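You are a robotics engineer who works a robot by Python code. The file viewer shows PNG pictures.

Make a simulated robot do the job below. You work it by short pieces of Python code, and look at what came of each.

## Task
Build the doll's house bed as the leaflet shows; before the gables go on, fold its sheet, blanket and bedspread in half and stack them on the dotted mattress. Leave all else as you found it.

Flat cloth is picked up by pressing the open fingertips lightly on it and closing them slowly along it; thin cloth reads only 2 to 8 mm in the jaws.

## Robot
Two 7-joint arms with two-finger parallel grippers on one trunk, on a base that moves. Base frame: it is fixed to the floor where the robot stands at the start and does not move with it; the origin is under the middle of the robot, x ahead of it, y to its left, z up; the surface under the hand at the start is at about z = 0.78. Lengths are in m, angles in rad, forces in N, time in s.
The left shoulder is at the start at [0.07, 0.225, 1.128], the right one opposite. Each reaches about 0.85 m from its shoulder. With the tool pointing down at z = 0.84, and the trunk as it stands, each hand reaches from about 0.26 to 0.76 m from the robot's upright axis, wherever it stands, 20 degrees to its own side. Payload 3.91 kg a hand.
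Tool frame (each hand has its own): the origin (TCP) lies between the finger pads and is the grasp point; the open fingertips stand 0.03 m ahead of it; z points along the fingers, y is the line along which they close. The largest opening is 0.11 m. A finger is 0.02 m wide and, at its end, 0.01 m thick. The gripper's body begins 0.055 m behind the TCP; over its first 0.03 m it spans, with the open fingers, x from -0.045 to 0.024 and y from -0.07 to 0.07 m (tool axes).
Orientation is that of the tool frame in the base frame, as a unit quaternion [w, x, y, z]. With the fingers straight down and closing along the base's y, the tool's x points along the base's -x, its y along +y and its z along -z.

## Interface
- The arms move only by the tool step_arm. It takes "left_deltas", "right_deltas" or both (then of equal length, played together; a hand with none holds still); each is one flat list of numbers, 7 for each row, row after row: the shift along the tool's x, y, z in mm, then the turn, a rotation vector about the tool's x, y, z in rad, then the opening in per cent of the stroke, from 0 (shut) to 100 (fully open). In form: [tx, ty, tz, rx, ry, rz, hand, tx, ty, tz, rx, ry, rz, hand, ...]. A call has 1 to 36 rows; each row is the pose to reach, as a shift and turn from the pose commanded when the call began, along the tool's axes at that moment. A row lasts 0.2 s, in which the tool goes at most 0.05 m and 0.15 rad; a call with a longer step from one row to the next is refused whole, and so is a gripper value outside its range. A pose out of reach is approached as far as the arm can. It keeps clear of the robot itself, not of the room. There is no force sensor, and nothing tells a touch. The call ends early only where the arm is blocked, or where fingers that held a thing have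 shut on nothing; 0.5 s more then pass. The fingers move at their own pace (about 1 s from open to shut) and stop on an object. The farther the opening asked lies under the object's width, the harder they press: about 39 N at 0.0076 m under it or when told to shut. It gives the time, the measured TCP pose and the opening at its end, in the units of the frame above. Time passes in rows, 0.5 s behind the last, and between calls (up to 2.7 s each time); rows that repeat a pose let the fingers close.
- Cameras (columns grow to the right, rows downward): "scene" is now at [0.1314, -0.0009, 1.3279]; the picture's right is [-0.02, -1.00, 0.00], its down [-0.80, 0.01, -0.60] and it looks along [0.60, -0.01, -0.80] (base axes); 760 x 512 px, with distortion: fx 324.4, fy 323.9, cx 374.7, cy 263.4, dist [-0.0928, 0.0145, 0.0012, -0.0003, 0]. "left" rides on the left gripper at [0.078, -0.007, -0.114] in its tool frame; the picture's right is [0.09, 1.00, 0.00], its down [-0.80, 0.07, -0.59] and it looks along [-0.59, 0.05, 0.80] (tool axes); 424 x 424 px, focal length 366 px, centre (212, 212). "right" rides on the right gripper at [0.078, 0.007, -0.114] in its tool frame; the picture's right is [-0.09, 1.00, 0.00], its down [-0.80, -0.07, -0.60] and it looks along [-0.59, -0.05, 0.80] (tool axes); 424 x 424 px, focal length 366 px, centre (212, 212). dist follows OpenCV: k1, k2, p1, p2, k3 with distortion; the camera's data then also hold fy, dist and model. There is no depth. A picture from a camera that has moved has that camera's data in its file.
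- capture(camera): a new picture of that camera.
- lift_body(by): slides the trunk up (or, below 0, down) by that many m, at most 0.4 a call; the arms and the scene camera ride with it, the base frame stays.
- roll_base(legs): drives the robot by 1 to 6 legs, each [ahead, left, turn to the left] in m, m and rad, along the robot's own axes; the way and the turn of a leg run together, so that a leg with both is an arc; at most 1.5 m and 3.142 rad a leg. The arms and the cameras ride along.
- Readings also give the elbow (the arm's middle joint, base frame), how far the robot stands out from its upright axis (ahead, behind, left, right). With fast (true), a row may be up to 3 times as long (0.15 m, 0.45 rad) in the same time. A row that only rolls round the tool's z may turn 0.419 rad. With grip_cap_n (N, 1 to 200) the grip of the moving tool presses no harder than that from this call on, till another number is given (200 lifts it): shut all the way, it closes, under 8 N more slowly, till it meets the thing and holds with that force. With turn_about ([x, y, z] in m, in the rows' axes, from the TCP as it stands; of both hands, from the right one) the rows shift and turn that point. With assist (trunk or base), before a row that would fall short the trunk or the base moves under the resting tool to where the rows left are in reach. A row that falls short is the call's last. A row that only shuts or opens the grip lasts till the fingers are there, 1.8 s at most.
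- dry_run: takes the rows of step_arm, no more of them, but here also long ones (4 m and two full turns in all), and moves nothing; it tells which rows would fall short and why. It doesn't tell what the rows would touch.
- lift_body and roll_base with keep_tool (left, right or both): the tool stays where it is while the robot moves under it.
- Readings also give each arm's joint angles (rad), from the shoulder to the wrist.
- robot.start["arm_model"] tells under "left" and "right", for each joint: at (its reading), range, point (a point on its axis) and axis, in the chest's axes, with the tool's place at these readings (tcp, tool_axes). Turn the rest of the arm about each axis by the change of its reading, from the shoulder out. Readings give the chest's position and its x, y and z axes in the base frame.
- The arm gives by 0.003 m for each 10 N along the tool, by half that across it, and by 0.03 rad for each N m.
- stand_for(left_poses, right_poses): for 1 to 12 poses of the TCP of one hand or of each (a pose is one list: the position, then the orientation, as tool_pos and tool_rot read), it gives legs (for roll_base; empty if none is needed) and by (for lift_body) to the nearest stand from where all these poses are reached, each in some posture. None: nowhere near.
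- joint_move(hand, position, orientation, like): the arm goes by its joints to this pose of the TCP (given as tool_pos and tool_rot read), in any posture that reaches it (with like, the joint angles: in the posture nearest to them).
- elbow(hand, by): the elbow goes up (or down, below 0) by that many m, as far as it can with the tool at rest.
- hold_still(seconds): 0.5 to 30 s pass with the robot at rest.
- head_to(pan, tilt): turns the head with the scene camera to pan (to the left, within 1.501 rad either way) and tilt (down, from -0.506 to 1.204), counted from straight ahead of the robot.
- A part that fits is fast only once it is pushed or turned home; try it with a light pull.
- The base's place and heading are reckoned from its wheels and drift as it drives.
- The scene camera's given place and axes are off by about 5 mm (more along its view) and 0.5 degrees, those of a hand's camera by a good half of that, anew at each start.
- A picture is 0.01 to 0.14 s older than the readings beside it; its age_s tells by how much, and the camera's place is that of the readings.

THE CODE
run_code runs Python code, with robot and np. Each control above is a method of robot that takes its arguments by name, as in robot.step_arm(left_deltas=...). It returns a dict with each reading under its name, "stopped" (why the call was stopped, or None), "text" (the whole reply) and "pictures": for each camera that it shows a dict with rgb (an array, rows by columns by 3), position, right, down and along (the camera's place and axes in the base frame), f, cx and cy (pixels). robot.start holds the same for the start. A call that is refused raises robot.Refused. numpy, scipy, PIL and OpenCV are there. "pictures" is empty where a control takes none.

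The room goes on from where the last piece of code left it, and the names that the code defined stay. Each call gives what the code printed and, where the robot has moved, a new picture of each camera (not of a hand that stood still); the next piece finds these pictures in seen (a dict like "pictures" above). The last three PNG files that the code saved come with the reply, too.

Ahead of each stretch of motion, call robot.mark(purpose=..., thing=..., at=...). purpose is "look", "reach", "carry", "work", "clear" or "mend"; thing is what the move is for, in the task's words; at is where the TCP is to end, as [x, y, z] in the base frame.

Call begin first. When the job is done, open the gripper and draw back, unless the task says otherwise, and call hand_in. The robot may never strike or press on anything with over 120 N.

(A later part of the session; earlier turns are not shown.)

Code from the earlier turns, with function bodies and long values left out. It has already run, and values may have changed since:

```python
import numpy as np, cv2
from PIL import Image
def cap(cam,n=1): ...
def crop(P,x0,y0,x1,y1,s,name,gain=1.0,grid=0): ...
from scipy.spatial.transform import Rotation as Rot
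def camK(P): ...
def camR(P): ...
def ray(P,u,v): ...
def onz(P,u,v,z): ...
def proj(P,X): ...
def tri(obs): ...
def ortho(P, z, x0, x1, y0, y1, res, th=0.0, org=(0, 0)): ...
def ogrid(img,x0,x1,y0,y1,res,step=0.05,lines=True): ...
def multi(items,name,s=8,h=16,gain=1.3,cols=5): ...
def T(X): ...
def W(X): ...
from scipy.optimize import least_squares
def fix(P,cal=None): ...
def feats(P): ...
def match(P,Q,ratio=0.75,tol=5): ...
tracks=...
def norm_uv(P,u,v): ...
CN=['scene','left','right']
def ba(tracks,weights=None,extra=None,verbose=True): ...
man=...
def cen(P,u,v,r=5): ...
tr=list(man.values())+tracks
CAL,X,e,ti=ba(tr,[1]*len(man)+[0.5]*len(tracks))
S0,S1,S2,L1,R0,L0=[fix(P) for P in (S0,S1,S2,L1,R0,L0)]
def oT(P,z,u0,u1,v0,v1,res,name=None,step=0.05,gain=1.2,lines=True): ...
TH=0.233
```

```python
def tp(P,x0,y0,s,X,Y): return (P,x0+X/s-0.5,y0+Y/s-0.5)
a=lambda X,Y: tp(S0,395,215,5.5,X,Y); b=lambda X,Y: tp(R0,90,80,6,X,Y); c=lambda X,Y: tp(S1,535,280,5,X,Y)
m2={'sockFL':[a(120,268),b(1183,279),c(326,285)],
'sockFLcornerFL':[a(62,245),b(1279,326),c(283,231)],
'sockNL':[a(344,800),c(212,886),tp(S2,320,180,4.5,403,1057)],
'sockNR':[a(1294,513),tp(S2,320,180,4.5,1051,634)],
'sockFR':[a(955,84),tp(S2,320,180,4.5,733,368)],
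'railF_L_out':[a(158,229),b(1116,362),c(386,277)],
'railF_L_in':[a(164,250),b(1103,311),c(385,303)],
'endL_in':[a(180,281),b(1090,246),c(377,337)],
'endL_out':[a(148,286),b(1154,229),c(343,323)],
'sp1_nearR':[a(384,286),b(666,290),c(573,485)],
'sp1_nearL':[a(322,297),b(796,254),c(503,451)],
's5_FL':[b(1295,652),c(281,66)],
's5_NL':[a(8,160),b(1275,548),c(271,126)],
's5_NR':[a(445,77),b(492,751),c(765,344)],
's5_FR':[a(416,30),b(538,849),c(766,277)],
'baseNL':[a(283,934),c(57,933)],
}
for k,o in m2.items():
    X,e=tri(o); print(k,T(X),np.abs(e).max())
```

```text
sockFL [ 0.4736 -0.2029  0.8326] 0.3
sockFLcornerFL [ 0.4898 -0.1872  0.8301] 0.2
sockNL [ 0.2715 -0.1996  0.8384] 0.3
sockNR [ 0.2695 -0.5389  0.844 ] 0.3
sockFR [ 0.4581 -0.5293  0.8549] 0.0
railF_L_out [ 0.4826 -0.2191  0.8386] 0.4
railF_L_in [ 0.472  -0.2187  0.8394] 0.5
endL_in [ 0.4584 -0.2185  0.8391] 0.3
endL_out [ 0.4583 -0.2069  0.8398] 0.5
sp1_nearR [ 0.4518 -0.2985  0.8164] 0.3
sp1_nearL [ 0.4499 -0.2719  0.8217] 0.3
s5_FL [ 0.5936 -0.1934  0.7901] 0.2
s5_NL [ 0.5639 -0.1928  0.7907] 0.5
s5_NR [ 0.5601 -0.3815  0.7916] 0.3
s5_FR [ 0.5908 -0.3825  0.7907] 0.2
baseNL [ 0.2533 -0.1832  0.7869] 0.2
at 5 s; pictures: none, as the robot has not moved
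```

```python
from scipy.ndimage import map_coordinates, gaussian_filter
def Rz(a): c,s=np.cos(a),np.sin(a); return np.array([[c,-s,0],[s,c,0],[0,0,1.]])
def box(lo,hi,R=np.eye(3),o=np.zeros(3),use=True):
    lo=np.array(lo,float);hi=np.array(hi,float)
    return (o+R@((lo+hi)/2),np.abs(hi-lo)/2,R,use)
EDG=[]
for ax in range(3):
    for s1 in (-1,1):
        for s2 in (-1,1):
            p=np.zeros(3);q=np.zeros(3);p[ax]=-1;q[ax]=1
            p[(ax+1)%3]=q[(ax+1)%3]=s1;p[(ax+2)%3]=q[(ax+2)%3]=s2; EDG.append((p,q))
def visible(boxes,O,X,eps=0.0006):
    vis=np.ones(len(X),bool)
    for c,h,R,_ in boxes:
        o=(O-c)@R; d=(X-O)@R
        hh=np.maximum(h-eps,1e-5)
        with np.errstate(divide='ignore',invalid='ignore'):
            t1=(-hh-o)/d; t2=(hh-o)/d
        tn=np.nanmax(np.minimum(t1,t2),1); tf=np.nanmin(np.maximum(t1,t2),1)
        vis&=~((tn<tf)&(tn<1)&(tf>0))
    return vis
def samples(boxes,step=0.004):
    bi=[];lp=[];ld=[]
    for i,(c,h,R,use) in enumerate(boxes):
        if not use: continue
        for p,q in EDG:
            if use=='top' and (p[2]<0 or q[2]<0): continue
            L=np.linalg.norm((q-p)*h); n=int(min(max(L/step,1),30))
            if L<0.004: continue
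            for t in (np.arange(n)+1)/(n+1):
                bi.append(i); lp.append(p+(q-p)*t); ld.append((q-p)/2)
    return np.array(bi),np.array(lp),np.array(ld)
def place(boxes,bi,lp,ld=None):
    C=np.array([b[0] for b in boxes]);H=np.array([b[1] for b in boxes]);R=np.array([b[2] for b in boxes])
    X=C[bi]+np.einsum('nij,nj->ni',R[bi],lp*H[bi])
    return X if ld is None else (X,np.einsum('nij,nj->ni',R[bi],ld))
def gripper_boxes(pos,R,w):
    pos=np.array(pos); out=[box([-0.047,-0.072,-0.12],[0.027,0.072,-0.053],R,pos,False)]
    for s in (-1,1):
        out.append(box([-0.0135,s*(w/2-0.002),-0.06],[0.0135,s*(w/2+0.014),0.033],R,pos,False))
        out.append(box([-0.0135,s*(w/2-0.002),-0.06],[0.0135,s*(w/2+0.022),0.006],R,pos,False))
    return out
def edge_obs(P,boxes,bi,lp,ld,win,occ=(),thr=4.):
    X,D=place(boxes,bi,lp,ld)
    O=np.array(P['position'])
    uv=proj(P,X); H,Wd=P['rgb'].shape[:2]
    ok=(uv[:,0]>4)&(uv[:,0]<Wd-5)&(uv[:,1]>4)&(uv[:,1]<H-5)
    ok&=visible(list(boxes)+list(occ)+list(P.get('occ',[])),O,X)
    idx=np.where(ok)[0]
    if len(idx)==0: return idx,np.zeros((0,2)),np.zeros((0,2))
    uv=uv[idx]; t=proj(P,X[idx]+D[idx]*0.002)-uv; t/=np.linalg.norm(t,axis=1)[:,None]+1e-12
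    n=np.c_[-t[:,1],t[:,0]]
    if 'sm' not in P: P['sm']=gaussian_filter(P['rgb'].astype(np.float32),(0.5,0.5,0))
    s=np.arange(-win-1,win+1.01,0.25)
    prof=0
    for k in (-1,0,1):
        q=uv[:,None,:]+n[:,None,:]*s[None,:,None]+t[:,None,:]*k
        prof=prof+np.stack([map_coordinates(P['sm'][...,c],[q[...,1],q[...,0]],order=1,mode='nearest') for c in range(3)],-1)/3
    g=np.linalg.norm(prof[:,4:]-prof[:,:-4],axis=2); ss=s[2:-2]
    g=gaussian_filter(g,(0,1.0))
    pk=np.zeros_like(g,bool); pk[:,1:-1]=(g[:,1:-1]>=g[:,2:])&(g[:,1:-1]>=g[:,:-2])
    sc=np.where(pk,g*np.exp(-0.5*(ss/(win*0.7))**2),0)
    j=sc.argmax(1); ar=np.arange(len(j)); good=(sc[ar,j]>thr*2)&(j>0)&(j<len(ss)-1)
    j=np.clip(j,1,len(ss)-2); y0,y1,y2=g[ar,j-1],g[ar,j],g[ar,j+1]
    off=ss[j]+0.25*np.clip(0.5*(y0-y2)/(y0-2*y1+y2-1e-9),-1,1)
    return idx[good],(uv+n*off[:,None])[good],n[good]
def fit(model,p,free,views,wins=(3,2,1.5),occ=(),step=0.004,prior=None,verbose=True):
    p=dict(p); p0=dict(p)
    for win in wins:
        boxes=model(p); bi,lp,ld=samples(boxes,step)
        obs=[edge_obs(P,boxes,bi,lp,ld,win,occ) for P in views]
        def f(x):
            q=dict(p); q.update(zip(free,x)); X=place(model(q),bi,lp)
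            r=[((proj(P,X[i])-uv)*n).sum(1)*P.get('w',1) for P,(i,uv,n) in zip(views,obs) if len(i)]
            r.append([(q[k]-p0[k])/(prior or {}).get(k,0.05)*0.3 for k in free])
            return np.concatenate(r)
        s=least_squares(f,[p[k] for k in free],loss='cauchy',f_scale=0.25*win,x_scale=0.001)
        p.update(zip(free,s.x))
    if verbose: print({k:round(float(p[k]),4) for k in free},'n',[len(o[0]) for o in obs],'med',np.median(np.abs(s.fun)).round(2))
    return p
def overlay(P,boxes,name=None,s=4,pad=12,gain=1.3,region=None,col=(0,255,255),occ=()):
    pts=[]
    for c,h,R,use in boxes:
        if not use: continue
        for p,q in EDG:
            L=np.linalg.norm((q-p)*h); t=np.linspace(0,1,max(int(L/0.0012),2))[:,None]
            pts.append(c+((p+(q-p)*t)*h)@R.T)
    X=np.vstack(pts); X=X[visible(list(boxes)+list(occ)+list(P.get('occ',[])),np.array(P['position']),X)]
    uv=proj(P,X); H,Wd=P['rgb'].shape[:2]
    uv=uv[(uv[:,0]>0)&(uv[:,0]<Wd)&(uv[:,1]>0)&(uv[:,1]<H)]
    if region is None:
        x0,y0=np.maximum(uv.min(0)-pad,0).astype(int); x1,y1=np.minimum(uv.max(0)+pad,[Wd,H]).astype(int)
    else: x0,y0,x1,y1=region
    s=min(s,1500/(x1-x0),1200/(y1-y0))
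    im=cv2.resize(np.clip(P['rgb'][y0:y1,x0:x1]*float(gain),0,255).astype(np.uint8),None,fx=s,fy=s,interpolation=cv2.INTER_CUBIC)
    for u,v in uv:
        X_,Y_=int((u-x0+0.5)*s),int((v-y0+0.5)*s)
        if 0<=X_<im.shape[1]-1 and 0<=Y_<im.shape[0]-1: im[Y_:Y_+2,X_:X_+1]=col
    if name: Image.fromarray(im).save(name)
    return im
def pose(p): return Rz(TH+p['yaw']),W([p['u'],p['v'],p.get('z',0.78)])
def frame_model(p):
    R,o=pose(p); B=[]
    B.append(box([-p['ba'],-p['bb'],0],[p['ba'],p['bb'],p['bz']],R,o))
    for sa in (-1,1):
        B.append(box([sa*p['ri'],-p['rl'],p['bz']],[sa*p['ro'],p['rl'],p['rz']],R,o))
        B.append(box([sa*p['li'],-p['ei'],p['lz']-p['lt']],[sa*p['ri'],p['ei'],p['lz']],R,o))
        for k in range(6):
            b=(k-2.5)*p['pitch']; 
            B.append(box([sa*p['li'],max(b-p['sw'],-p['ei']),p['lz']],[sa*p['ri'],min(b+p['sw'],p['ei']),p['sz']],R,o))
    for sb in (-1,1):
        B.append(box([-p['el'],sb*p['ei'],p['bz']],[p['el'],sb*p['eo'],p['rz']],R,o))
        for sa in (-1,1):
            c=np.array([sa*p['ka'],sb*p['kb'],0]); ko,ki=p['ko'],p['ki']
            B.append(box(c+[-ko,-ko,p['bz']],c+[ko,ko,p['kz']],R,o))
            B.append(box(c+[-ki,-ki,p['kz']-0.0005],c+[ki,ki,p['kz']],R,o,'top'))
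    return B
FR=dict(u=0.372,v=-0.378,z=0.78,yaw=0,ba=0.122,bb=0.195,bz=0.006,ri=0.098,ro=0.109,rl=0.159,rz=0.06,li=0.077,lz=0.032,lt=0.012,pitch=0.062,sw=0.014,sz=0.04,el=0.086,ei=0.159,eo=0.171,ka=0.102,kb=0.175,ko=0.016,ki=0.008,kz=0.051)
def qR(q): return Rot.from_quat([q[1],q[2],q[3],q[0]]).as_matrix()
st=robot.start
occ0=gripper_boxes(st['right_tool_pos'],qR(st['right_tool_rot']),0.11)+gripper_boxes(st['left_tool_pos'],qR(st['left_tool_rot']),0.11)
for P in (S0,S1,S2,L1,R0,L0): P['occ']=occ0
V0=[S0,S1,S2,R0]
FR=fit(frame_model,FR,['u','v','yaw'],V0,wins=(4,3))
FR=fit(frame_model,FR,[k for k in FR if k!='z'],V0,wins=(2.5,2,1.5,1.2),prior={k:0.005 for k in FR})
overlay(S0,frame_model(FR),'a.png',6); overlay(R0,frame_model(FR),'b.png',5)
```

```text
{'u': 0.3737, 'v': -0.3776, 'yaw': 0.0006} n [1137, 653, 1145, 516] med 0.66
{'u': 0.3738, 'v': -0.3777, 'yaw': -0.0015, 'ba': 0.1194, 'bb': 0.1945, 'bz': 0.0006, 'ri': 0.0964, 'ro': 0.1082, 'rl': 0.1593, 'rz': 0.0606, 'li': 0.0784, 'lz': 0.033, 'lt': 0.0184, 'pitch': 0.0619, 'sw': 0.0124, 'sz': 0.0416, 'el': 0.0842, 'ei': 0.1596, 'eo': 0.1713, 'ka': 0.1004, 'kb': 0.1752, 'ko': 0.0154, 'ki': 0.0076, 'kz': 0.0507} n [1004, 573, 1000, 421] med 0.17
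at 5 s; pictures: a.png, b.png
```

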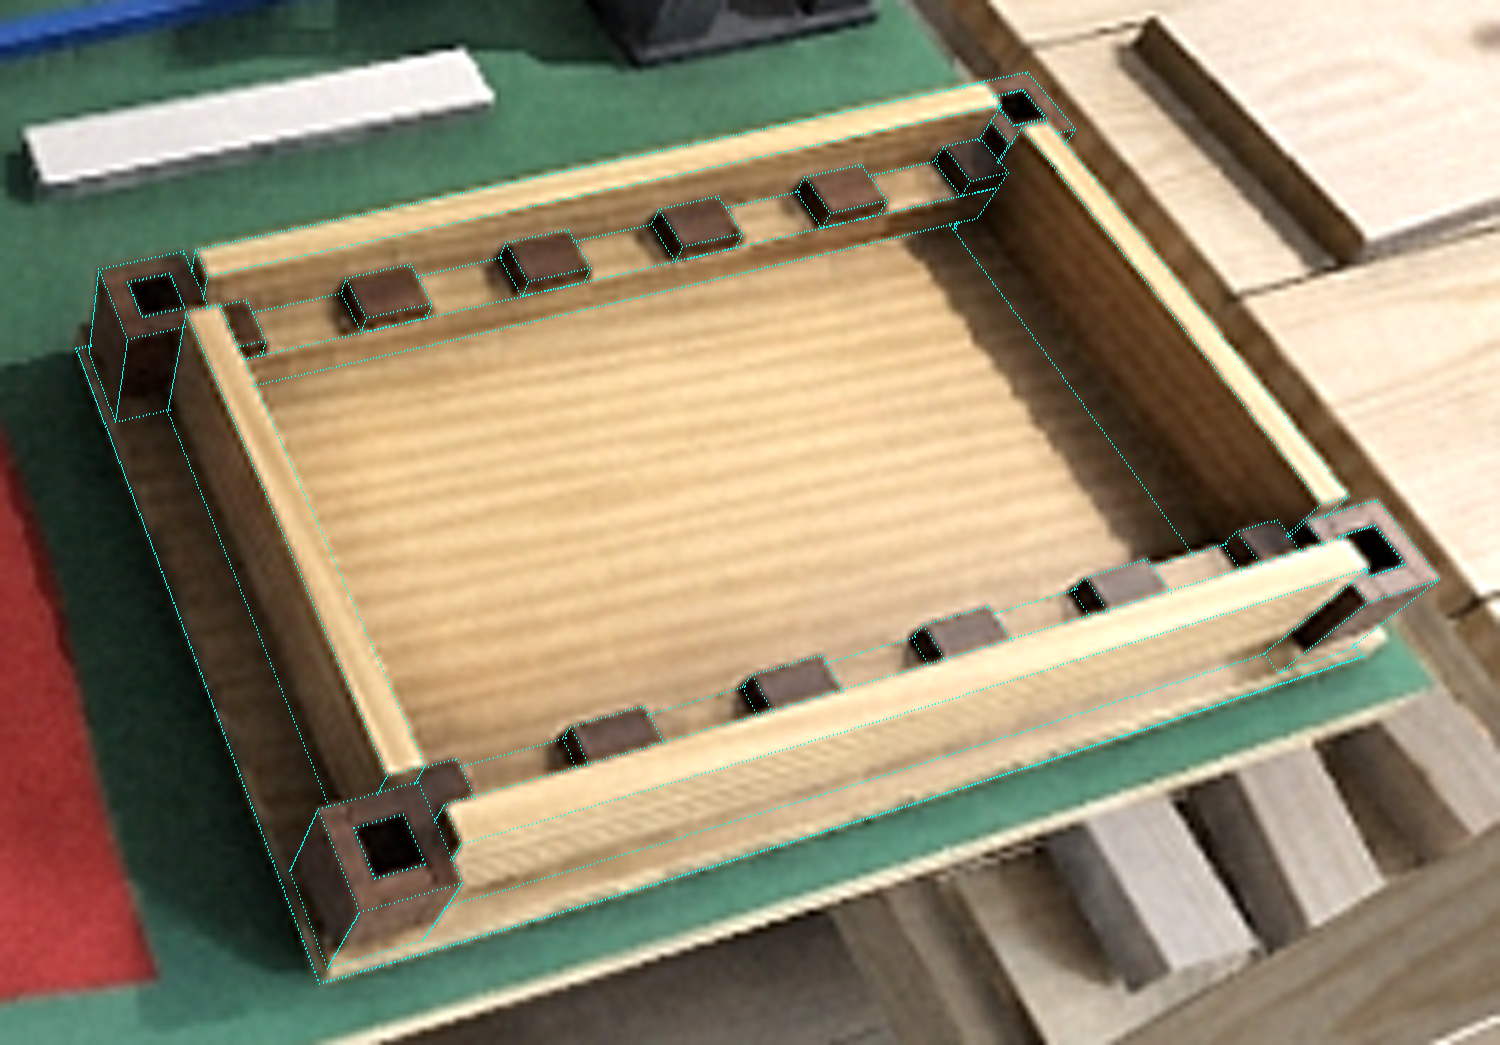

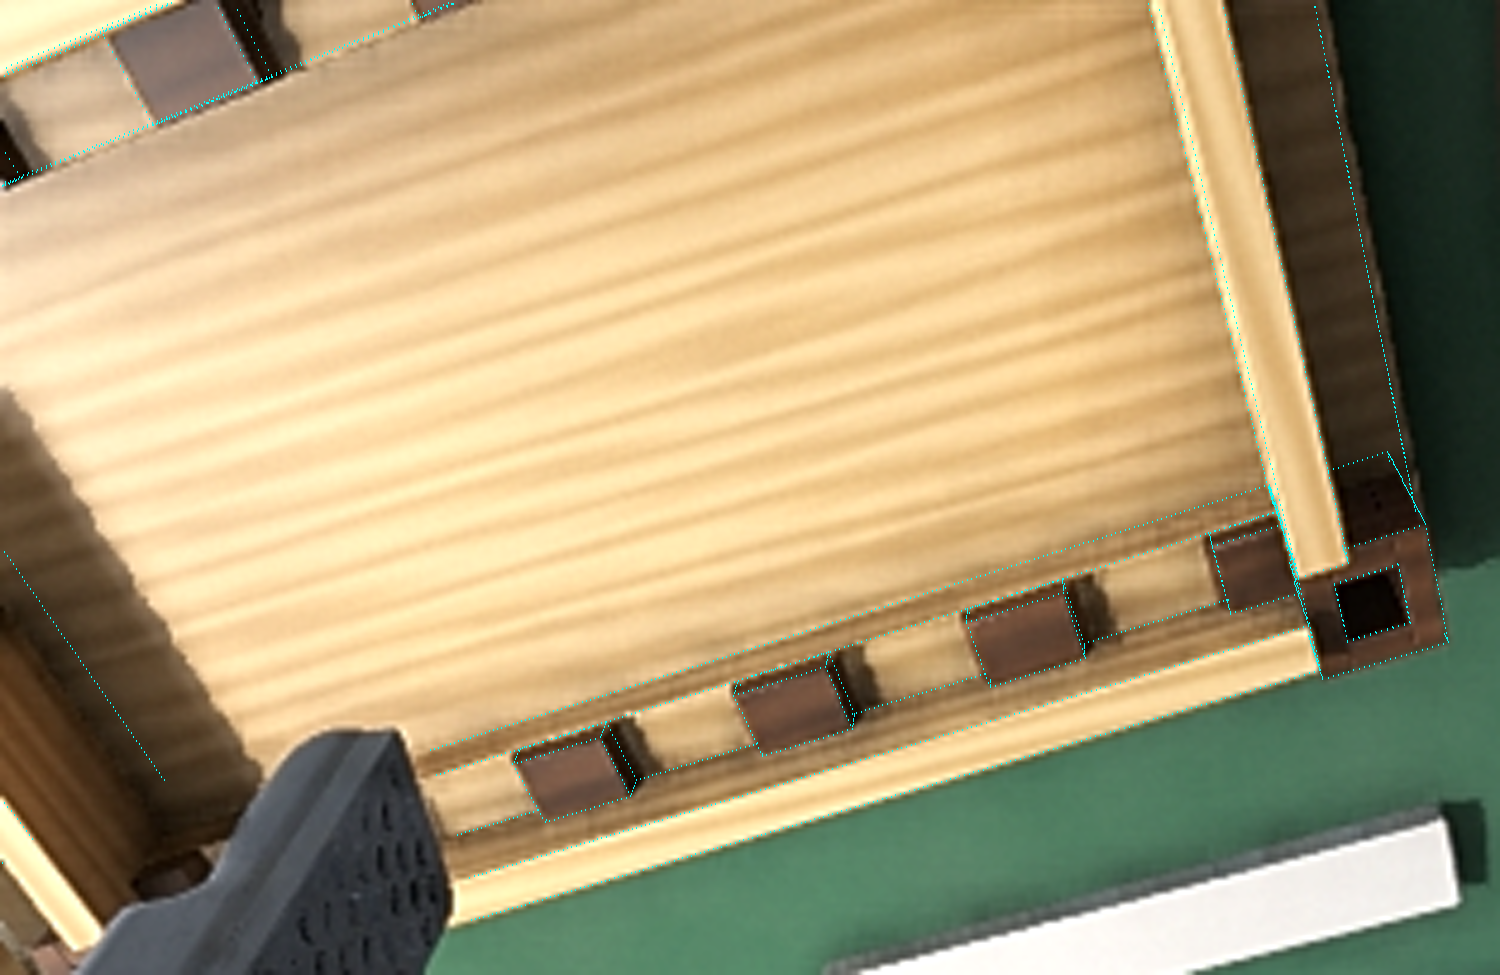

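```python
FR['bz']=0.012; FR['lt']=0.02
def frame_model(p):
    R,o=pose(p); B=[]
    B.append(box([-p['ba'],-p['bb'],0],[p['ba'],p['bb'],p['bz']],R,o))
    for sa in (-1,1):
        B.append(box([sa*p['ri'],-p['rl'],p['bz']],[sa*p['ro'],p['rl'],p['rz']],R,o,'top'))
        B.append(box([sa*p['li'],-p['ei'],p['bz']],[sa*p['ri'],p['ei'],p['lz']],R,o,'top'))
        for k in range(6):
            b=(k-2.5)*p['pitch']; 
            B.append(box([sa*p['li'],max(b-p['sw'],-p['ei']),p['lz']],[sa*p['ri'],min(b+p['sw'],p['ei']),p['sz']],R,o))
    for sb in (-1,1):
        B.append(box([-p['el'],sb*p['ei'],p['bz']],[p['el'],sb*p['eo'],p['rz']],R,o,'top'))
        for sa in (-1,1):
            c=np.array([sa*p['ka'],sb*p['kb'],0]); ko,ki=p['ko'],p['ki']
            B.append(box(c+[-ko,-ko,p['bz']],c+[ko,ko,p['kz']],R,o))
            B.append(box(c+[-ki,-ki,p['kz']-0.0005],c+[ki,ki,p['kz']],R,o,'top'))
    return B
FR=fit(frame_model,FR,[k for k in FR if k not in('z','lt')],V0,wins=(2,1.5,1.2),prior={k:0.005 for k in FR})
def slat_model(p):
    R,o=pose(p); return [box([-p['l'],-p['w'],0],[p['l'],p['w'],p['h']],R,o)]
SL=[dict(u=0.716,v=0.190,yaw=-0.44),dict(u=0.698,v=0.103,yaw=0.01),dict(u=0.772,v=-0.034,yaw=np.pi/2),dict(u=0.777,v=-0.301,yaw=np.pi/2),dict(u=0.577,v=-0.287,yaw=np.pi/2)]
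VA=[S0,S1,S2,R0,L0,L1]
for i in range(5):
    SL[i].update(z=0.78,l=0.094,w=0.015,h=0.012)
    SL[i]=fit(slat_model,SL[i],['u','v','yaw'],VA,wins=(5,3,2),verbose=False)
    SL[i]=fit(slat_model,SL[i],['u','v','yaw','l','w','h','z'],VA,wins=(2,1.5,1.2),prior=dict(z=0.002))
def bar_model(p):
    R,o=pose(p); R=R@Rot.from_rotvec([0,p.get('pit',0),0]).as_matrix(); l,w,c,t=p['l'],p['w'],p['c'],p['t']
    o=o+np.array([0,0,c])
    return [box([-l+t,-w,-w],[l-t,w,w],R,o),box([-l,-c,-c],[-l+t,c,c],R,o),box([l-t,-c,-c],[l,c,c],R,o)]
BR=[dict(u=0.577,v=0.078,yaw=np.pi/2),dict(u=0.642,v=-0.238,yaw=np.pi/2+0.02),dict(u=0.70,v=-0.222,yaw=np.pi/2+0.07)]
for i in range(3):
    BR[i].update(z=0.78,l=0.195,w=0.006,c=0.01,t=0.01)
    BR[i]=fit(bar_model,BR[i],['u','v','yaw'],VA,wins=(4,3,2),verbose=False,step=0.003)
    BR[i]=fit(bar_model,BR[i],['u','v','yaw','l','w','c','t','z'],VA,wins=(2,1.5,1.2),prior=dict(z=0.002,t=0.003),step=0.003)
allb=sum([slat_model(s) for s in SL],[])+sum([bar_model(s) for s in BR],[])
overlay(S0,allb,'a.png',6); overlay(L0,allb,'b.png',5)
```

```text
{'u': 0.3739, 'v': -0.3779, 'yaw': -0.0013, 'ba': 0.1194, 'bb': 0.1949, 'bz': 0.0149, 'ri': 0.0964, 'ro': 0.1083, 'rl': 0.1594, 'rz': 0.0603, 'li': 0.0784, 'lz': 0.0328, 'pitch': 0.062, 'sw': 0.0125, 'sz': 0.0413, 'el': 0.0844, 'ei': 0.1595, 'eo': 0.1715, 'ka': 0.1004, 'kb': 0.1753, 'ko': 0.0155, 'ki': 0.0076, 'kz': 0.0504} n [867, 501, 864, 372] med 0.17
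{'u': 0.7192, 'v': 0.1912, 'yaw': -0.4294, 'l': 0.0948, 'w': 0.0149, 'h': 0.0104, 'z': 0.7806} n [108, 90, 115, 0, 107, 52] med 0.09
{'u': 0.6987, 'v': 0.1018, 'yaw': -0.0005, 'l': 0.0949, 'w': 0.0149, 'h': 0.0096, 'z': 0.7808} n [117, 118, 115, 0, 117, 47] med 0.2
{'u': 0.7692, 'v': -0.0342, 'yaw': 1.5616, 'l': 0.0944, 'w': 0.0149, 'h': 0.0101, 'z': 0.7835} n [112, 112, 110, 0, 69, 112] med 0.07
{'u': 0.772, 'v': -0.2998, 'yaw': 1.5703, 'l': 0.0941, 'w': 0.015, 'h': 0.01, 'z': 0.784} n [114, 112, 98, 0, 0, 116] med 0.11
{'u': 0.5786, 'v': -0.2886, 'yaw': 1.5544, 'l': 0.0952, 'w': 0.015, 'h': 0.01, 'z': 0.7786} n [100, 96, 107, 108, 0, 0] med 0.08
{'u': 0.5756, 'v': 0.077, 'yaw': 1.5694, 'l': 0.196, 'w': 0.0055, 'c': 0.0077, 't': 0.0101, 'z': 0.7812} n [165, 165, 171, 1, 126, 0] med 0.16
{'u': 0.6453, 'v': -0.2378, 'yaw': 1.5913, 'l': 0.1953, 'w': 0.0055, 'c': 0.008, 't': 0.0095, 'z': 0.78} n [167, 157, 166, 31, 1, 0] med 0.15
{'u': 0.6963, 'v': -0.2214, 'yaw': 1.6503, 'l': 0.1944, 'w': 0.0056, 'c': 0.0078, 't': 0.0096, 'z': 0.783} n [126, 172, 134, 0, 0, 47] med 0.19
at 5 s; pictures: a.png, b.png
```

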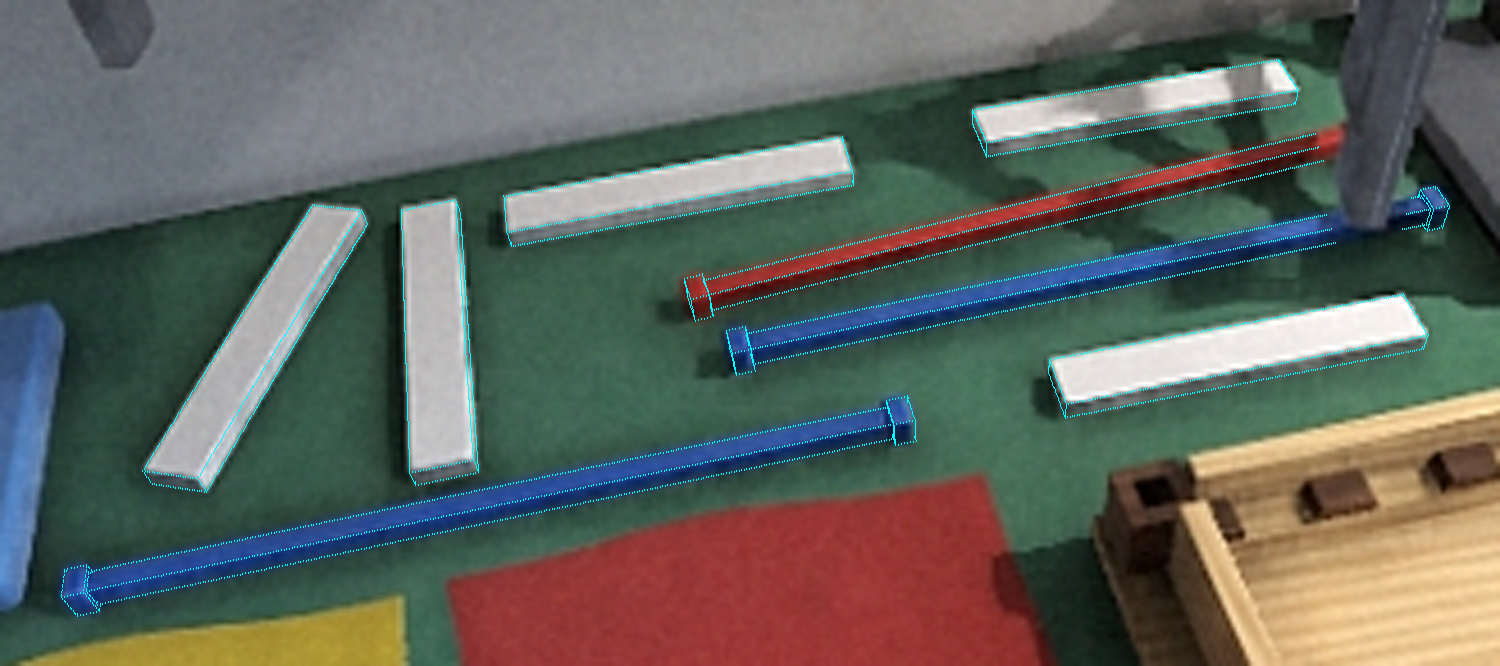

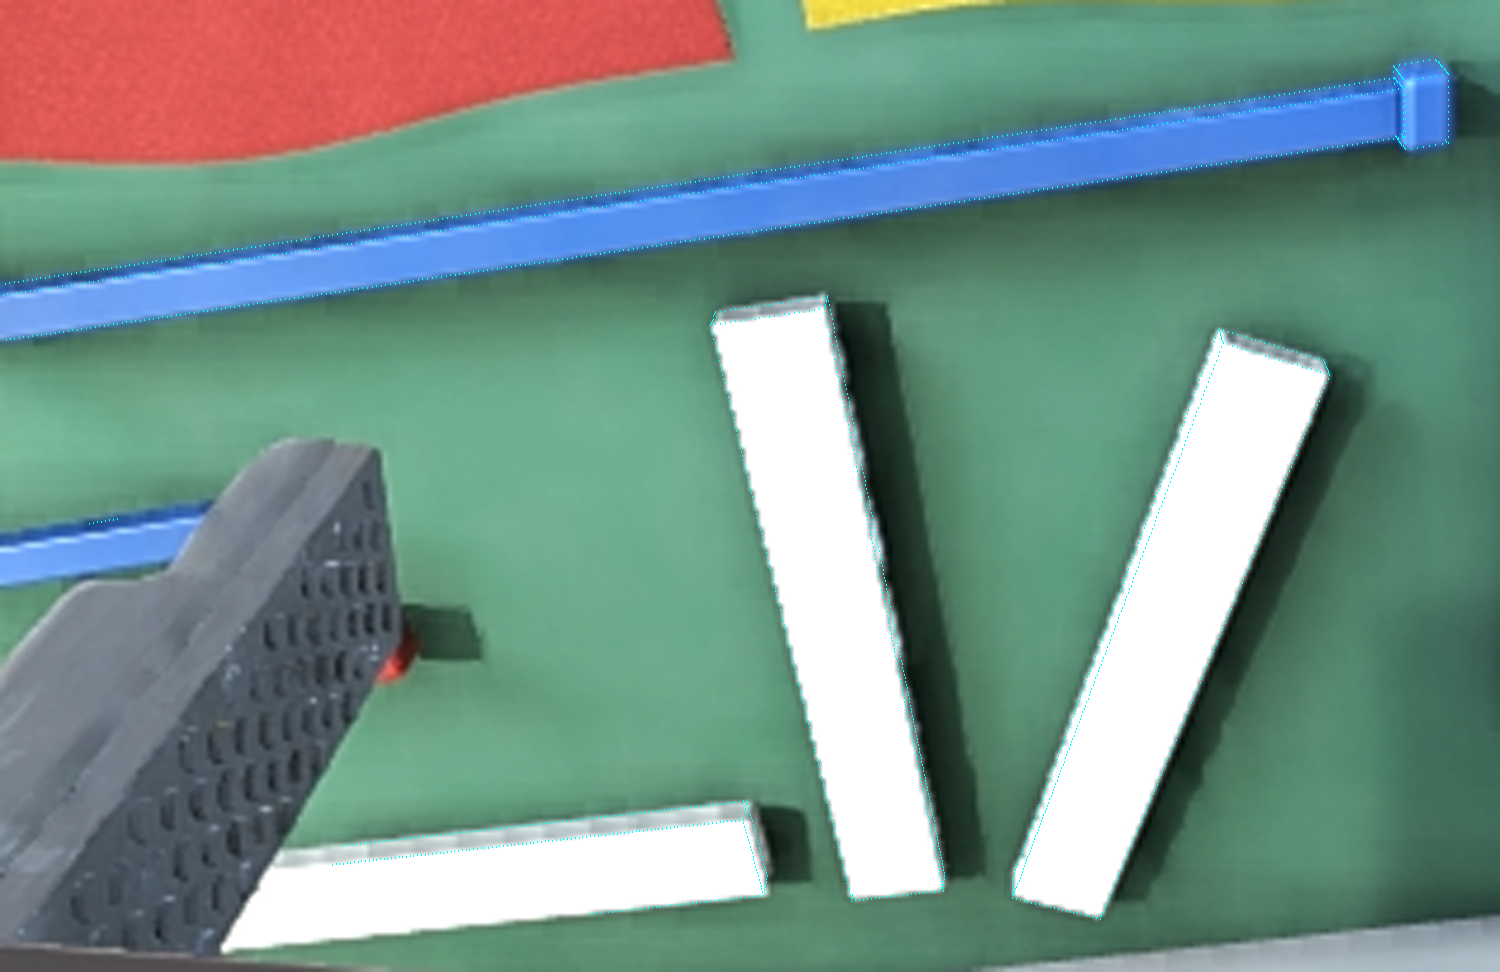

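```python
for s in SL: s.update(z=0.78,l=0.095,w=0.015,h=0.01)
SL=[fit(slat_model,s,['u','v','yaw'],VA,wins=(3,1.5)) for s in SL]
for s in BR: s.update(z=0.78,l=0.1955,w=0.0055,c=0.008,t=0.0098)
BR=[fit(bar_model,s,['u','v','yaw'],VA,wins=(3,1.5),step=0.003) for s in BR]
def gb(pos,R,w):
    pos=np.array(pos)
    out=[box([-0.022,-0.062,-0.085],[0.022,0.062,-0.055],R,pos),box([-0.045,-0.058,-0.125],[0.024,0.058,-0.085],R,pos),
     box([0.06,-0.025,-0.15],[0.115,0.025,-0.10],R,pos),box([-0.04,-0.04,-0.235],[0.04,0.04,-0.125],R,pos)]
    for s in (-1,1): out.append(box([-0.01,s*w/2,-0.055],[0.01,s*(w/2+0.01),0.03],R,pos))
    return out
gl=gb(st['left_tool_pos'],qR(st['left_tool_rot']),0.11); gr=gb(st['right_tool_pos'],qR(st['right_tool_rot']),0.11)
def noocc(P): Q=dict(P); Q['occ']=[]; return Q
overlay(noocc(S0),gr,'a.png',5,gain=2.2); overlay(noocc(L1),gl,'b.png',5,gain=2.2,region=(120,200,330,470))
overlay(noocc(S1),gl,'c.png',5,gain=2.2,region=(360,0,760,170))
```

```text
{'u': 0.7199, 'v': 0.1913, 'yaw': -0.4287} n [109, 91, 114, 0, 116, 52] med 0.15
{'u': 0.6991, 'v': 0.1018, 'yaw': -0.0003} n [117, 118, 117, 0, 118, 47] med 0.22
{'u': 0.7731, 'v': -0.0343, 'yaw': 1.5641} n [112, 112, 112, 0, 71, 112] med 0.11
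{'u': 0.7765, 'v': -0.302, 'yaw': 1.5703} n [114, 114, 98, 0, 0, 116] med 0.13
{'u': 0.5776, 'v': -0.2882, 'yaw': 1.5545} n [100, 100, 108, 107, 0, 0] med 0.12
{'u': 0.576, 'v': 0.0771, 'yaw': 1.5701} n [166, 170, 170, 1, 127, 0] med 0.23
{'u': 0.6453, 'v': -0.2378, 'yaw': 1.5914} n [166, 162, 168, 31, 1, 0] med 0.16
{'u': 0.6993, 'v': -0.2224, 'yaw': 1.6502} n [127, 174, 134, 0, 0, 52] med 0.21
at 5 s; pictures: a.png, b.png, c.png
```

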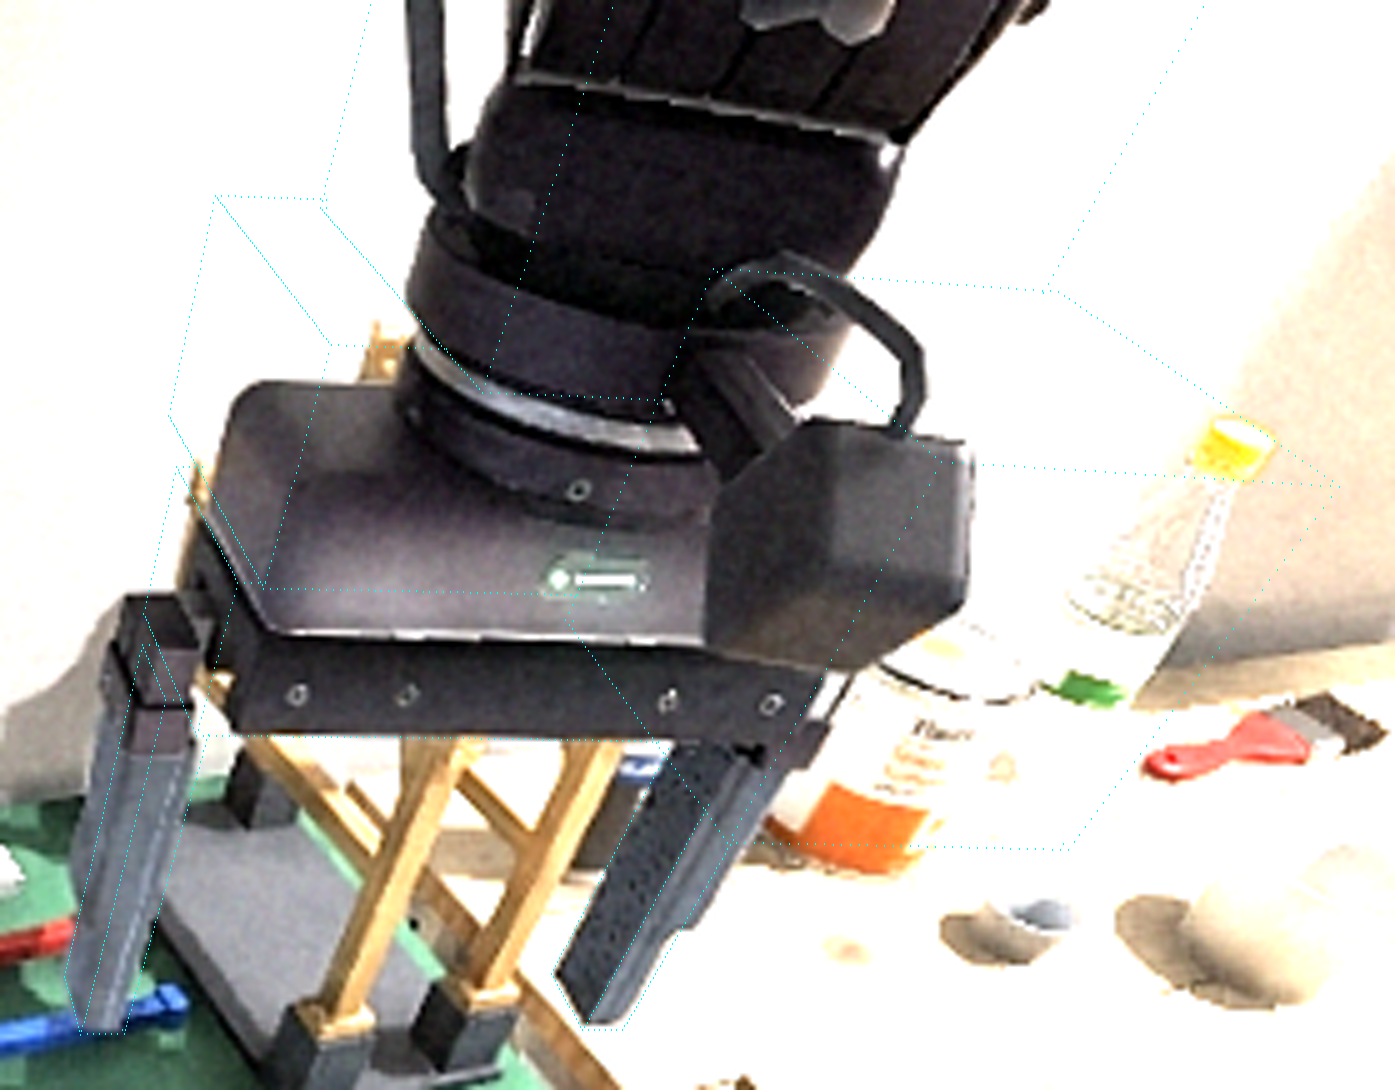

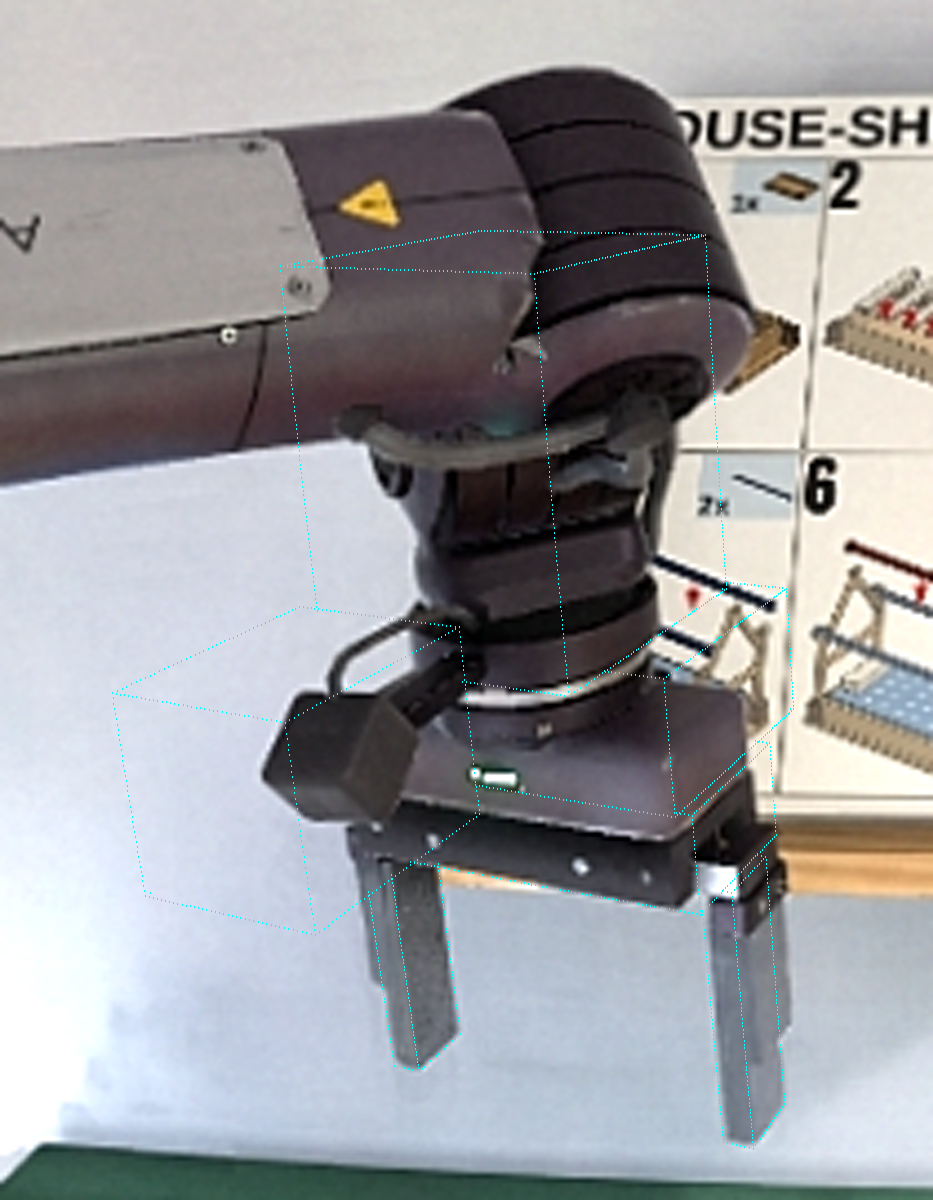

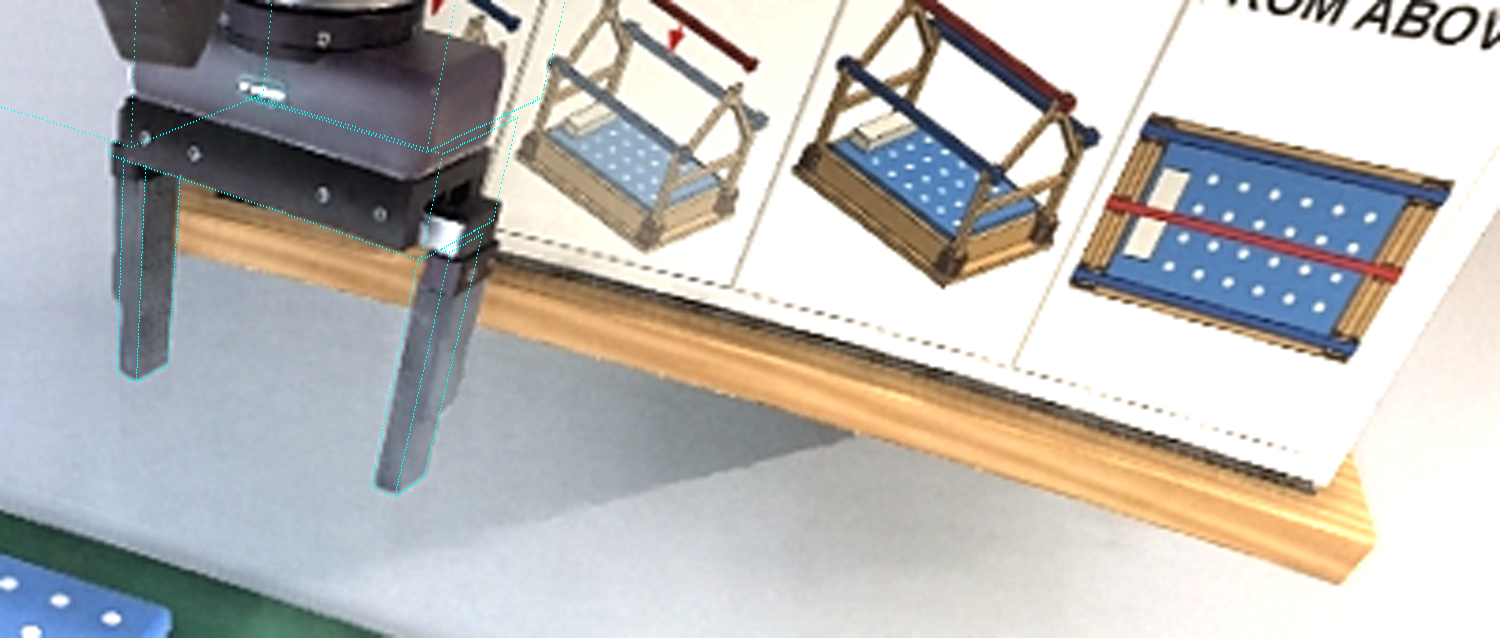

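```python
AM=robot.start['arm_model']
def fk(h,q):
    m=AM[h]; R=np.eye(3); t=np.zeros(3); pts=[]; axs=[]
    for i in range(7):
        p=R@np.array(m['point'][i])+t; a=R@np.array(m['axis'][i]); a/=np.linalg.norm(a)
        pts.append(p); axs.append(a)
        Ri=Rot.from_rotvec(a*(q[i]-m['at'][i])).as_matrix()
        R=Ri@R; t=Ri@(t-p)+p
    return R@np.array(m['tcp'])+t, R@np.array(m['tool_axes']).T, np.array(pts), np.array(axs)
def ik(h,pos,R,q0,it=60,pref=None):
    q=np.array(q0,float); rg=np.array(AM[h]['range'])
    def f(q):
        p,Rq,pts,ax=fk(h,q)
        return np.r_[(p-pos)*100,Rot.from_matrix(Rq@R.T).as_rotvec()*20,(q-q0)*0.05]
    s=least_squares(f,np.clip(q,rg[:,0]+1e-3,rg[:,1]-1e-3),bounds=(rg[:,0],rg[:,1]),max_nfev=it)
    return s.x,np.linalg.norm(s.fun[:3])/100,np.linalg.norm(s.fun[3:6])/20
def Rtool(yaw,pitch=0.,roll=0.):
    # table frame. yaw: direction of tool x (camera side) from +u; pitch>0: fingers lean toward the camera side
    x=np.array([np.cos(yaw),np.sin(yaw),0]); z=np.array([0,0,-1.]); y=np.cross(z,x)
    return np.stack([x,y,z],1)@Rot.from_rotvec([0,pitch,0]).as_matrix()@Rot.from_rotvec([roll,0,0]).as_matrix()
def toq(R): q=Rot.from_matrix(R).as_quat(); return [q[3],q[0],q[1],q[2]]
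print(Rtool(np.pi))
r=robot.dry_run(left_deltas=[0,0,200,0,0,0,100, -200,0,250,0,0,0,100,-300,0,300,0,0,0,100]); print(r)
RT=Rz(TH)
r=robot.stand_for(left_poses=[list(W([0.77,-0.034,0.812]))+toq(RT@Rtool(np.pi/2))],right_poses=[list(W([0.772,-0.302,0.812]))+toq(RT@Rtool(-np.pi/2))]); print(r)
for k,o in {'shelfbot':[tp(S2,0,0,3.5,1039,579),tp(L1,420,340,4,314,240),(S0,397.7,88.3),(S1,717.5,155.3)]}.items():
    X,e=tri(o); print(k,T(X),e)
```

```text
[[-1.  0.  0.]
 [ 0.  1.  0.]
 [ 0.  0. -1.]]
{'stopped': None, 'text': 'left hand would fall short: row 2, 3 (row 2: joint 3 at its end (1 is at the shoulder); short by 0.008 m and 0.0 rad; no clear posture reaches the last pose from here; it does with the base 0.2 m ahead and 0.0 to the left; with assist the robot looks for a place from which the rows are in reach)', 'left hand would fall short': 'row 2, 3 (row 2: joint 3 at its end (1 is at the shoulder); short by 0.008 m and 0.0 rad; no clear posture reaches the last pose from here; it does with the base 0.2 m ahead and 0.0 to the left; with assist the robot looks for a place from which the rows are in reach)', 'pictures': {}}
{'stopped': None, 'text': 'legs: [[0.225, 0.075, 0.0]]\nby: -0.1', 'legs': [[0.225, 0.075, 0.0]], 'by': -0.1, 'pictures': {}}
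shelfbot [ 0.6133 -0.1953  1.1054] [array([ 0.4, -0.2]), array([-0.7,  0.3]), array([ 0.2, -0. ]), array([ 0.3, -0.1])]
at 5 s; pictures: scene
```

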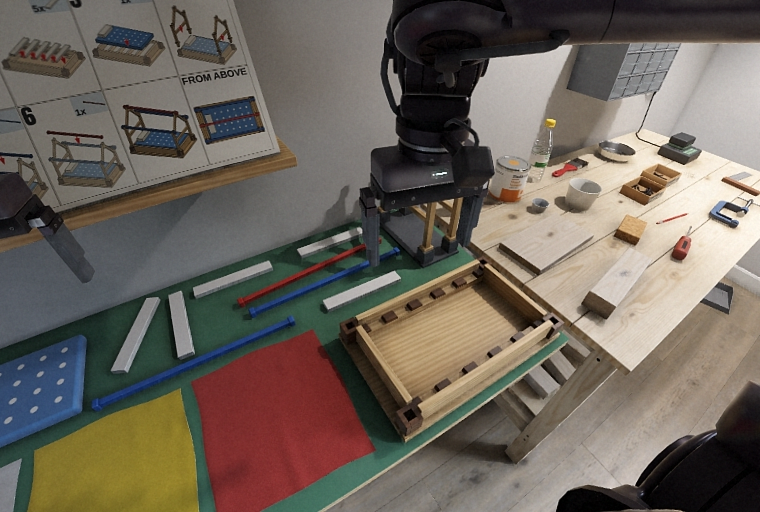

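```python
print('bench foot',T(onz(S0,541,437,0)),T(onz(S2,515,463,0)))
oT(S0,0.0,-0.1,0.8,-1.0,0.8,0.0015,'a.png',0.1,gain=1.8)
oT(S2,0.0,-0.5,0.8,-1.5,0.5,0.0015,'b.png',0.1,gain=1.5)
def tochest(stn,pos,R):
    # stn=(u,v,heading rel. table,chest z)
    Rb=Rz(stn[2]); return Rb.T@(np.array(pos)-np.array([stn[0],stn[1],stn[3]]))-np.array([0.004,0,0]), Rb.T@R
rng=np.random.default_rng(0)
def sols(h,stn,pos,R,n=25):
    p,Rc=tochest(stn,pos,R); rg=np.array(AM[h]['range']); out=[]
    for i in range(n):
        q0=rng.uniform(rg[:,0],rg[:,1]) if i else np.array(AM[h]['at'])
        q,ep,er=ik(h,p,Rc,q0,40)
        if ep<0.001 and er<0.01:
            pts=fk(h,q)[2]; out.append((q,pts[3],pts[4],pts[5]))
    return out
stn=(0.05,-0.15,0,1.03)
for h,pos,R in (('left',[0.77,-0.034,0.812],Rtool(-np.pi/2)),('left',[0.77,-0.034,0.812],Rtool(np.pi/2)),('right',[0.772,-0.302,0.812],Rtool(np.pi/2))):
    print(h,pos)
    for q,e,w5,w6 in sols(h,stn,pos,R,14): print(q.round(2),e.round(2),w5.round(3),w6.round(3))
```

```text
bench foot [ 0.1457 -0.6803  0.    ] [ 0.146  -0.6732  0.    ]
left [0.77, -0.034, 0.812]
[ 1.47 -0.14 -0.01  0.1  -0.22 -1.57  1.93] [ 0.36  0.18 -0.01] [ 0.646  0.142 -0.028] [ 0.716  0.116 -0.028]
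[ 1.46 -0.19 -0.02  0.12  0.23 -1.58  1.54] [ 0.36  0.17 -0.01] [ 0.641  0.113 -0.029] [ 0.716  0.116 -0.028]
left [0.77, -0.034, 0.812]
[ 1.38 -0.16 -0.03  0.26  0.03 -1.65 -1.43] [ 0.36  0.17 -0.04] [ 0.642  0.127 -0.034] [ 0.716  0.116 -0.028]
[ 1.47 -0.14 -0.01  0.11 -0.22 -1.58 -1.21] [ 0.36  0.18 -0.01] [ 0.646  0.143 -0.028] [ 0.716  0.116 -0.028]
right [0.772, -0.302, 0.812]
[ 1.48 -0.07 -0.01  0.09 -0.37 -1.57  2.01] [ 0.37 -0.2  -0.01] [ 0.65  -0.184 -0.028] [ 0.718 -0.152 -0.028]
[ 1.35 -0.09  0.    0.32 -0.2  -1.68  1.85] [ 0.36 -0.2  -0.05] [ 0.646 -0.173 -0.036] [ 0.718 -0.152 -0.028]
[ 1.34 -0.1  -0.01  0.34 -0.12 -1.68  1.79] [ 0.36 -0.2  -0.05] [ 0.645 -0.168 -0.037] [ 0.718 -0.152 -0.028]
[ 1.33 -0.12 -0.04  0.34  0.13 -1.68  1.57] [ 0.36 -0.19 -0.05] [ 0.643 -0.152 -0.036] [ 0.718 -0.152 -0.028]
[ 1.36 -0.13 -0.05  0.3   0.24 -1.67  1.47] [ 0.36 -0.18 -0.04] [ 0.644 -0.144 -0.035] [ 0.718 -0.152 -0.028]
at 5 s; pictures: a.png, b.png
```

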